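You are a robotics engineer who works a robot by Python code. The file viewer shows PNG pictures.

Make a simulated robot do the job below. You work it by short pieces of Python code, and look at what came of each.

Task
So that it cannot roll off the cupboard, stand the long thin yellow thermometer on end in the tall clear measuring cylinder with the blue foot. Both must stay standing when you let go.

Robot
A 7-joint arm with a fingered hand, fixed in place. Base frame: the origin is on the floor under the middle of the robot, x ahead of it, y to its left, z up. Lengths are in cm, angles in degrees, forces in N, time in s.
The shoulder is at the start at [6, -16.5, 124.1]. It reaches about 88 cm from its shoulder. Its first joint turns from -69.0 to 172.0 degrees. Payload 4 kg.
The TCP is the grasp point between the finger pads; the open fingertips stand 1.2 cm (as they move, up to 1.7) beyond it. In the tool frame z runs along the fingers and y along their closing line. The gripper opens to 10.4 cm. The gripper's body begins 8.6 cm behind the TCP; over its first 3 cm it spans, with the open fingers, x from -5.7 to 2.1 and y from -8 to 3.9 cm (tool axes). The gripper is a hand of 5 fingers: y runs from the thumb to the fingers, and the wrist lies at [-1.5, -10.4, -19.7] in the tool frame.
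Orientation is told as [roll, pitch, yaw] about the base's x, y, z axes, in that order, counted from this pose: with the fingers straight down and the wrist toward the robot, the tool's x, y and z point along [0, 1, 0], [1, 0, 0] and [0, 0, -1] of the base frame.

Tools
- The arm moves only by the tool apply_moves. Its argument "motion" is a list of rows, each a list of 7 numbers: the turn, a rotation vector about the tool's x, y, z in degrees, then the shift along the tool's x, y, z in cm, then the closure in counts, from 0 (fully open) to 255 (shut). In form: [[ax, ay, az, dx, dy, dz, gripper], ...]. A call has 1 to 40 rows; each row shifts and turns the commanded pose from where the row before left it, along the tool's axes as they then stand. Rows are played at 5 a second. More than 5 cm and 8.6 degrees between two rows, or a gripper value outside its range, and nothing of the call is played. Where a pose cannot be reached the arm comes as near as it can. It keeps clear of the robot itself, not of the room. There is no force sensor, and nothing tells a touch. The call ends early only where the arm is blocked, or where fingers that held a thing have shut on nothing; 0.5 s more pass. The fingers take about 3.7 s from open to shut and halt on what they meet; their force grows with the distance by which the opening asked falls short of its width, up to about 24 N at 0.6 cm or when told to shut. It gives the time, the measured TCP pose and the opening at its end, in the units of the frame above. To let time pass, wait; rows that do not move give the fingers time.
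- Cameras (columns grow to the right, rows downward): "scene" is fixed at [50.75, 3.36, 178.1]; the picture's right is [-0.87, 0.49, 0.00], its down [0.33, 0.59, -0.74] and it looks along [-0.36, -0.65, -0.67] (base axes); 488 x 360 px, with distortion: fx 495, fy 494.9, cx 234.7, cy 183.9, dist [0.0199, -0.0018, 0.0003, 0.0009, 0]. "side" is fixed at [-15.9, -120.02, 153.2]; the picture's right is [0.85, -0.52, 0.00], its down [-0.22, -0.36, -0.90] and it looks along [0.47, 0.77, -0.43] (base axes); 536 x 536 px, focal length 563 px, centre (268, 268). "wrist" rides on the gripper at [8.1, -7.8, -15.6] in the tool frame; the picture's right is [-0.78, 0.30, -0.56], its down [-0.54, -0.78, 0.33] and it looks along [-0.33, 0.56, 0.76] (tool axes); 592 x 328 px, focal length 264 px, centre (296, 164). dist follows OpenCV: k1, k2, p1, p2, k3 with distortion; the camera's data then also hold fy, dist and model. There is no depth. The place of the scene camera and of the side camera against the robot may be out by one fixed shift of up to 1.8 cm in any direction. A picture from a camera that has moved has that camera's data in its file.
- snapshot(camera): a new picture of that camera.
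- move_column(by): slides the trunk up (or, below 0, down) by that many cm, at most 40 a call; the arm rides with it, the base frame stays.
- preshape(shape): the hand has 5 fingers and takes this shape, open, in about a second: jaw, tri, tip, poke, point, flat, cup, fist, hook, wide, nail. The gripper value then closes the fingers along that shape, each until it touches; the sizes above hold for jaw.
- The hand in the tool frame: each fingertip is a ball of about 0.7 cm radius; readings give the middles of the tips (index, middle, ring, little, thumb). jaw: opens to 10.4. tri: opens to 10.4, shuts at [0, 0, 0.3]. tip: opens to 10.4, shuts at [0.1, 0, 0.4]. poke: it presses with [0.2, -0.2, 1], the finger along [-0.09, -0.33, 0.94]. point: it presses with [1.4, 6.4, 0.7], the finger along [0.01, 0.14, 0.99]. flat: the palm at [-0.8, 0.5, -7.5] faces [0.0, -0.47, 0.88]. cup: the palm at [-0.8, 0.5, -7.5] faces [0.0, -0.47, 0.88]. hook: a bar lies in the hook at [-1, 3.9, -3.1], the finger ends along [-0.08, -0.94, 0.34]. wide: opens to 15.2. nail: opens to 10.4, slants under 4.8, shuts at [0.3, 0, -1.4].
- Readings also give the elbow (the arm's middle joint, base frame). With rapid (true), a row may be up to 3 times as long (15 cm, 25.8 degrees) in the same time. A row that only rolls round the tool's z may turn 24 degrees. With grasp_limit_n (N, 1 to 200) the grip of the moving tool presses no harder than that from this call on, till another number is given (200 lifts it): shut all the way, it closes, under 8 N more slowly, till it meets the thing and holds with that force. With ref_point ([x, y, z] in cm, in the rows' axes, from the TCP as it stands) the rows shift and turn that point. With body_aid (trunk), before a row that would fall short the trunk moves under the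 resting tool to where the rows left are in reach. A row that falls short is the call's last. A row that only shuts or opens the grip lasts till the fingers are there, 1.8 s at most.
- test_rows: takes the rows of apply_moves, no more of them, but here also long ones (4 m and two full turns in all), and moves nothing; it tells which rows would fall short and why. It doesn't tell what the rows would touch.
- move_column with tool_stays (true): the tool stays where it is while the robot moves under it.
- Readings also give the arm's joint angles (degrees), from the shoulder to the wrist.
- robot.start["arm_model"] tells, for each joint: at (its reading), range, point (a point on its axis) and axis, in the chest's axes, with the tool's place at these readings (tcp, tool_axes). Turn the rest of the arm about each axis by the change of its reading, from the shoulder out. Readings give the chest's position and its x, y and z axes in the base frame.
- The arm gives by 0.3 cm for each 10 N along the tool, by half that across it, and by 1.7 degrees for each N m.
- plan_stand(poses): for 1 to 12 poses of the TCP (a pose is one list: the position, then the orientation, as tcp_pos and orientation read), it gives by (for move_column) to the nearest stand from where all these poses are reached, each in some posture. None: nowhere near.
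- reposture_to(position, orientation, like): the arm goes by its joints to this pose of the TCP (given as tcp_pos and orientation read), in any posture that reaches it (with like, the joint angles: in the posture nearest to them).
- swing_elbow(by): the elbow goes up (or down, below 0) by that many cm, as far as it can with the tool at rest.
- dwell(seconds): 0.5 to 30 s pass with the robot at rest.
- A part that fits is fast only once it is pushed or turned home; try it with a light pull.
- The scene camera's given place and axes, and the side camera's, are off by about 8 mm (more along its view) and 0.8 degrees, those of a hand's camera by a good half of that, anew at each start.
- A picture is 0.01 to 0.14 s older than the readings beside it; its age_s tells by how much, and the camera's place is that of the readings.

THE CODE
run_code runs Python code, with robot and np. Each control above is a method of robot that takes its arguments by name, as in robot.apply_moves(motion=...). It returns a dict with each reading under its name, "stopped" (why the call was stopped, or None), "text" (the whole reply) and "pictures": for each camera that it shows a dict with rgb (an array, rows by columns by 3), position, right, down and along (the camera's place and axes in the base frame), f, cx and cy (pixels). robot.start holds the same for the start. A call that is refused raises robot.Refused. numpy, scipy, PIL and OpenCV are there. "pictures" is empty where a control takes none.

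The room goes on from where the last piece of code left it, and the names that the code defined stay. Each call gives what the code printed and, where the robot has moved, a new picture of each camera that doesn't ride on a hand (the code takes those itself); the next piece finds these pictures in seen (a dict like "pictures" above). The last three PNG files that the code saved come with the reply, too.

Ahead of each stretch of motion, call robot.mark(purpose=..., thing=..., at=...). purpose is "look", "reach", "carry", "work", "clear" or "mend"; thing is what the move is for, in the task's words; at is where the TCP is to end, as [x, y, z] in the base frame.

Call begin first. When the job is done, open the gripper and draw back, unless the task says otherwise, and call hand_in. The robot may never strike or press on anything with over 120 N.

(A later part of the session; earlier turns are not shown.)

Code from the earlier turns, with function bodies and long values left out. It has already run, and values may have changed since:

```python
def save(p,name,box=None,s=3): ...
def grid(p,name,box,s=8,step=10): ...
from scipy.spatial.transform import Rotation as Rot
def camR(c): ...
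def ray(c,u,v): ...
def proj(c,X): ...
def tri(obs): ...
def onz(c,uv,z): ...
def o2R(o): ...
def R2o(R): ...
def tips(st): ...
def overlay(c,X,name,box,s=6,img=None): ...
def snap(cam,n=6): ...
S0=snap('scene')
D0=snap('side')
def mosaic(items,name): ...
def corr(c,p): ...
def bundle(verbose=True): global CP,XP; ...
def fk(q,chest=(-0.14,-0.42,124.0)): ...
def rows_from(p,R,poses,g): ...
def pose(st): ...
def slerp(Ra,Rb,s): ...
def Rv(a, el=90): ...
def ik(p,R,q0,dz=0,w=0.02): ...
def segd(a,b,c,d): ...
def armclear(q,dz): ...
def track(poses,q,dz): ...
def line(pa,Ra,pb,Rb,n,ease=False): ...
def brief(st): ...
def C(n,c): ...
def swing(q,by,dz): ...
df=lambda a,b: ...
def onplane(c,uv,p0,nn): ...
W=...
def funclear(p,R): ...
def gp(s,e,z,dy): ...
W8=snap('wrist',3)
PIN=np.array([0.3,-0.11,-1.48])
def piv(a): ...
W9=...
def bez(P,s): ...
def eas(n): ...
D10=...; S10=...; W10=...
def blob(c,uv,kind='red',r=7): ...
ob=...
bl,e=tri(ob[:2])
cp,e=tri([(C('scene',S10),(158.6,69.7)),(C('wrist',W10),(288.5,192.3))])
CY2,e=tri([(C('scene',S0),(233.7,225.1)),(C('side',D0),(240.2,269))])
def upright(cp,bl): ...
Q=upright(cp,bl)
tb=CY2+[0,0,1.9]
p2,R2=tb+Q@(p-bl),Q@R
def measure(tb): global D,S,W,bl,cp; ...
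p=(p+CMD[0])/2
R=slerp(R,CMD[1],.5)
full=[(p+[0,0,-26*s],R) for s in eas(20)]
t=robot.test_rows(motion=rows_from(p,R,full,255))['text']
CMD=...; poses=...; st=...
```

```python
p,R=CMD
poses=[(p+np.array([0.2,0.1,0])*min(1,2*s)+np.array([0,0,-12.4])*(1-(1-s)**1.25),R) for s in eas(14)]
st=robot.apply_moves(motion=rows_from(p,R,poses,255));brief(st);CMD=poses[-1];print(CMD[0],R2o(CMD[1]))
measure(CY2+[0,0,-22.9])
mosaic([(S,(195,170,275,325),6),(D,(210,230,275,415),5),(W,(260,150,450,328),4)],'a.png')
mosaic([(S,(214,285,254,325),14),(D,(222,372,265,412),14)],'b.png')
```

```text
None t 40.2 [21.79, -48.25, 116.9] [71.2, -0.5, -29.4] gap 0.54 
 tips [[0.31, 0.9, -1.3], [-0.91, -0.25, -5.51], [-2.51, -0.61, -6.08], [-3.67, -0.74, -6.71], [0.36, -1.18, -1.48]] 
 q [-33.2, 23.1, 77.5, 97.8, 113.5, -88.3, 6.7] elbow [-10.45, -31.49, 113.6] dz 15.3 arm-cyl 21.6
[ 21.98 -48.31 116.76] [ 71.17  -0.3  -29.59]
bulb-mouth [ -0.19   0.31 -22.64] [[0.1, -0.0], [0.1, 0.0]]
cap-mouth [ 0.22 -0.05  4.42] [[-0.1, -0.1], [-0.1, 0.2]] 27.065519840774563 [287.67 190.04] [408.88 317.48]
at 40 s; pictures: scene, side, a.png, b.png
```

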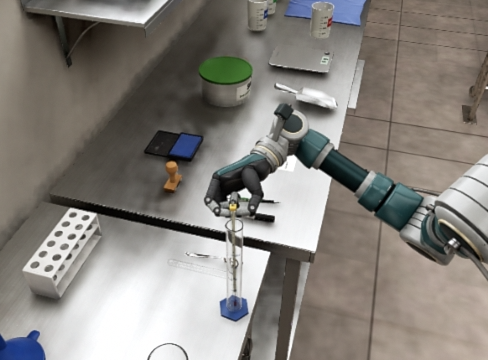

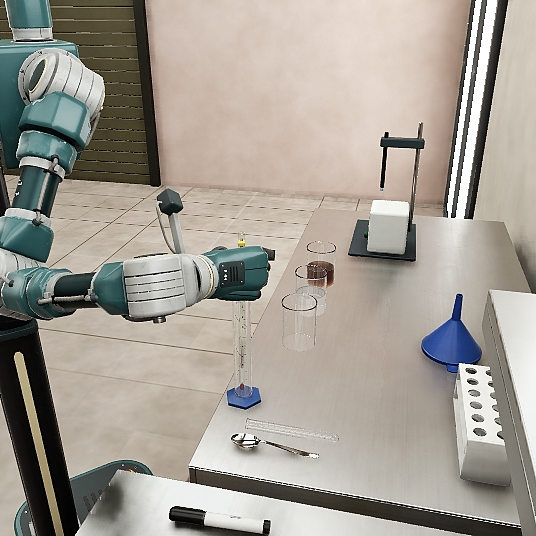

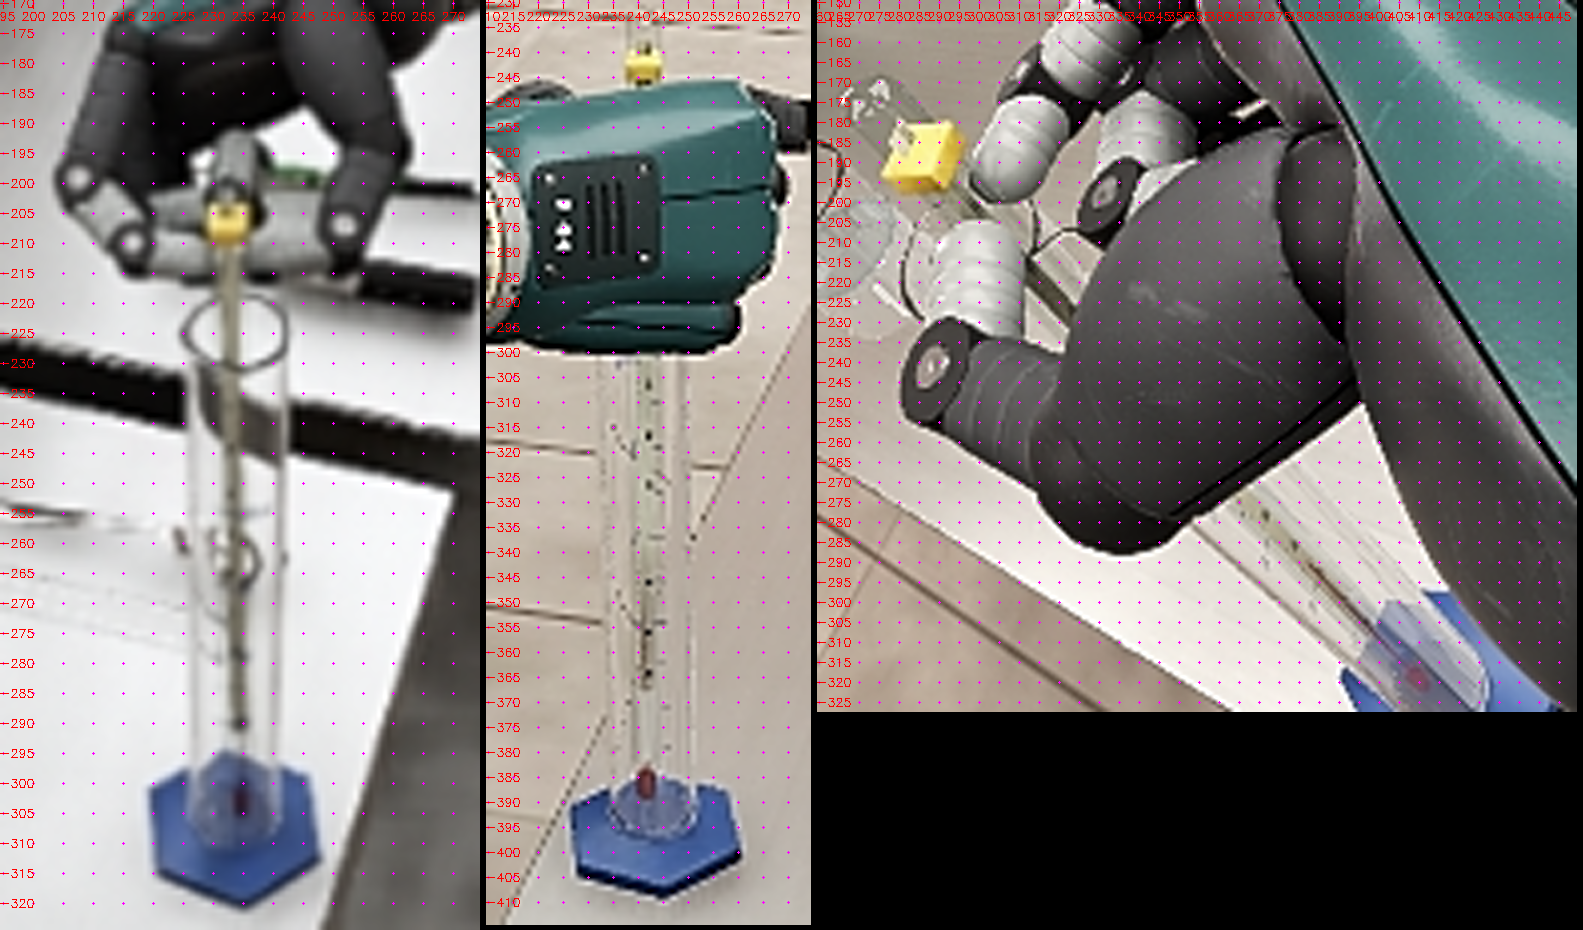

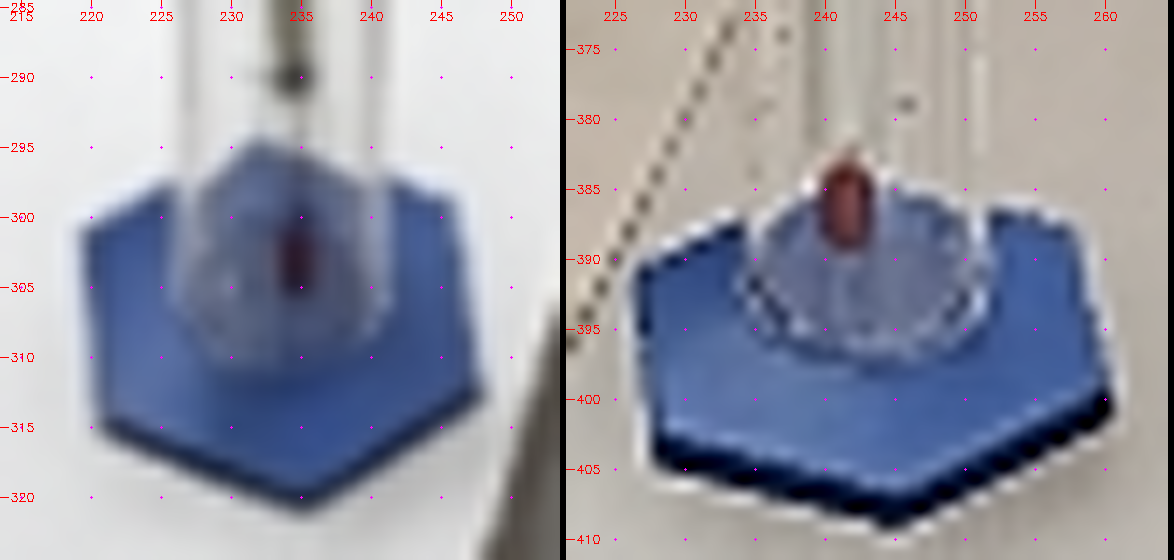

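```python
p,R=CMD
back=-R[:,2].copy();back[2]=0;back/=np.linalg.norm(back)
way=[(0,0,205),(0.15,0.05,180),(0.35,0.1,160),(0.7,0.2,145),(1.3,.4,140),(2.2,.8,140),(3.4,1.6,135),(4.8,2.9,120),(6.2,4.6,100),(7.4,6.6,80),(8.3,8.6,60),(9,10.4,40),(9.4,11.6,20),(9.5,12,0)]
poses=[(p+back*b+[0,0,u],R) for b,u,g in way]
rows=rows_from(p,R,poses,[w[2] for w in way])
t=robot.test_rows(motion=rows)['text'];print(t)
if t.startswith('every'):
    robot.mark(purpose='clear',thing='long thin yellow thermometer',at=[float(v) for v in poses[-1][0]])
    rows[0][6]=150
    for r in rows[1:3]: r[6]=148
    st=robot.apply_moves(motion=rows);brief(st);CMD=poses[-1]
    S=snap('scene',3);D=snap('side',3);W=snap('wrist',3)
    mosaic([(S,(195,170,275,325),6),(D,(210,220,275,415),5),(D0,(210,220,275,415),5)],'a.png');save(W,'b.png',s=2)
```

```text
every row is in reach
fingertips at the last pose, as now bent (base frame): [[17.4, -58.1, 129.5], [14.2, -61.3, 129.7], [13.4, -62.1, 128.4], [12.9, -62.8, 127.5], [15.5, -57.2, 129.6]]
None t 44.5 [17.14, -56.59, 128.79] [71.2, -0.5, -29.5] gap 9.17 
 tips [[0.04, 5.69, 0.2], [-0.91, -0.31, -4.7], [-2.56, -0.74, -5.61], [-3.58, -0.78, -6.26], [0.0, -5.87, 0.1]] 
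 q [-40.5, 39.8, 93.5, 83.6, 121.5, -97.9, 14.0] elbow [-10.31, -39.64, 120.08] dz 15.3 arm-cyl 30.3
at 47 s; pictures: scene, side, a.png, b.png
```

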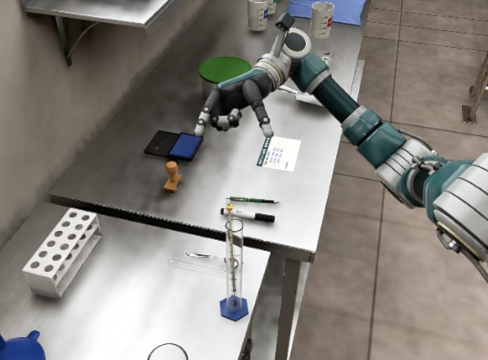

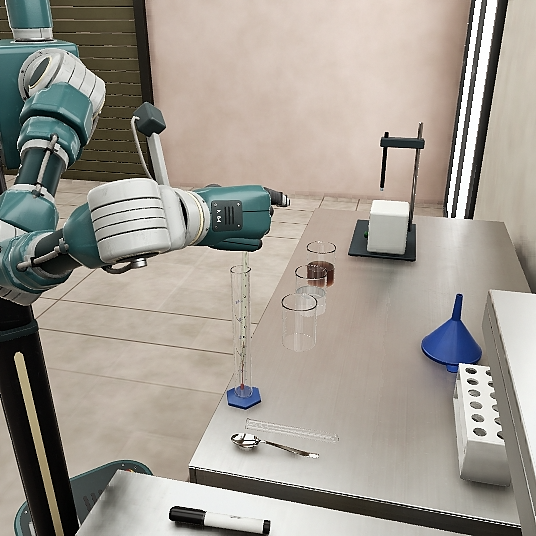

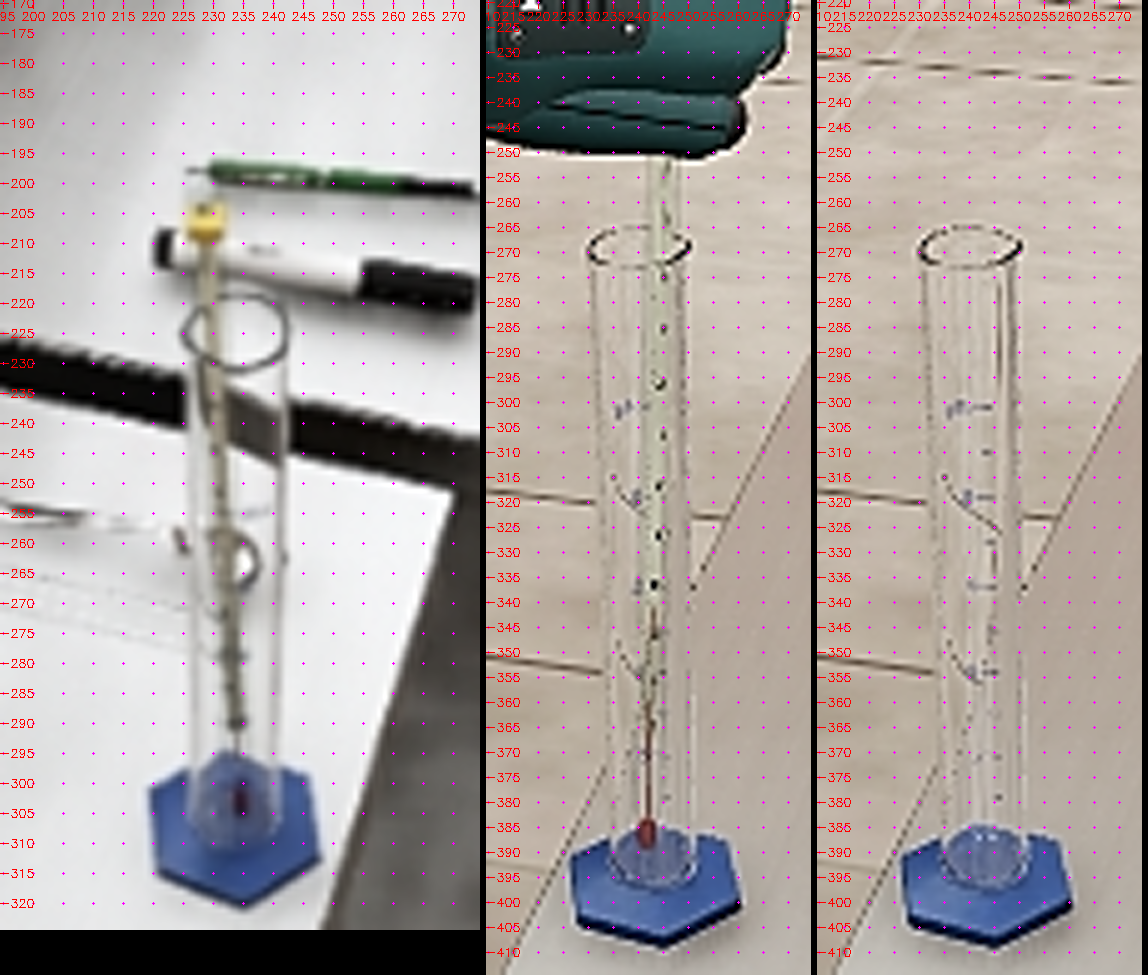

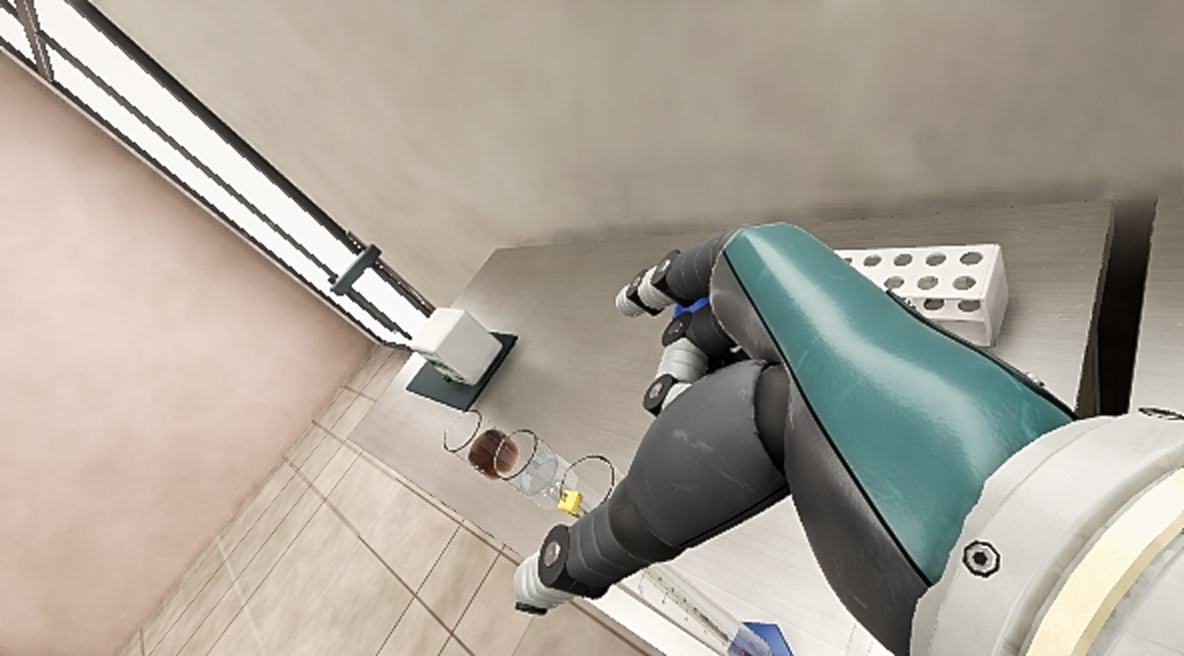

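```python
Sf=snap('scene',3);Df=snap('side',3)
print(blob(S,(228,206),'y'),blob(Sf,(228,206),'y'),blob(D,(242,386)),blob(Df,(242,386)))
save(np.hstack([df(Df,D0),np.pad(df(Sf,S0),((0,176),(0,0),(0,0)))]),'c.png',s=1.5)
```

```text
[228.97 206.89] [228.97 206.89] [241.65 385.56] [241.66 385.55]
at 51 s; pictures: c.png
```

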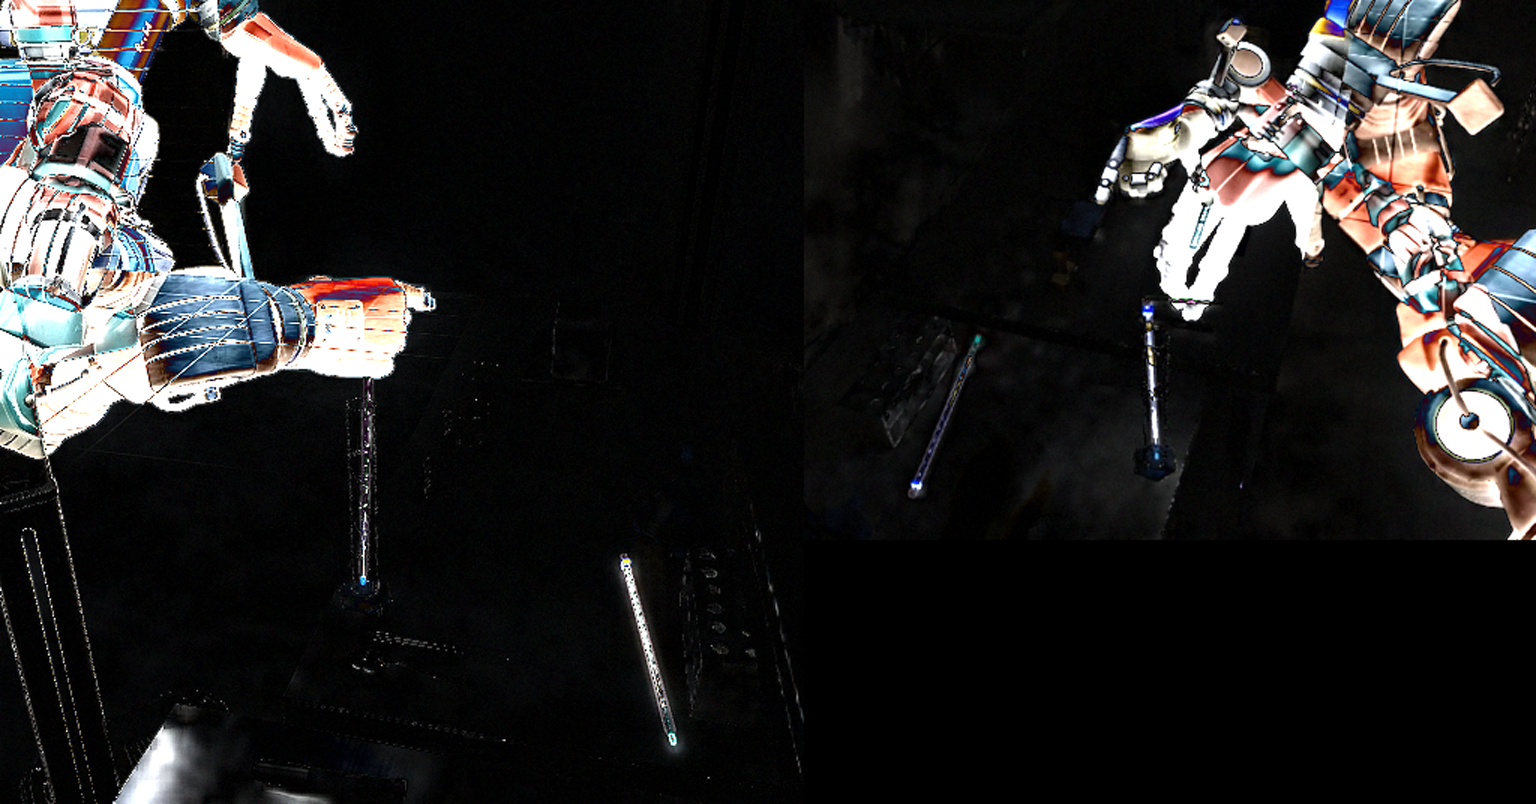

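Request:
hand_in()

```text
Handed in.
```

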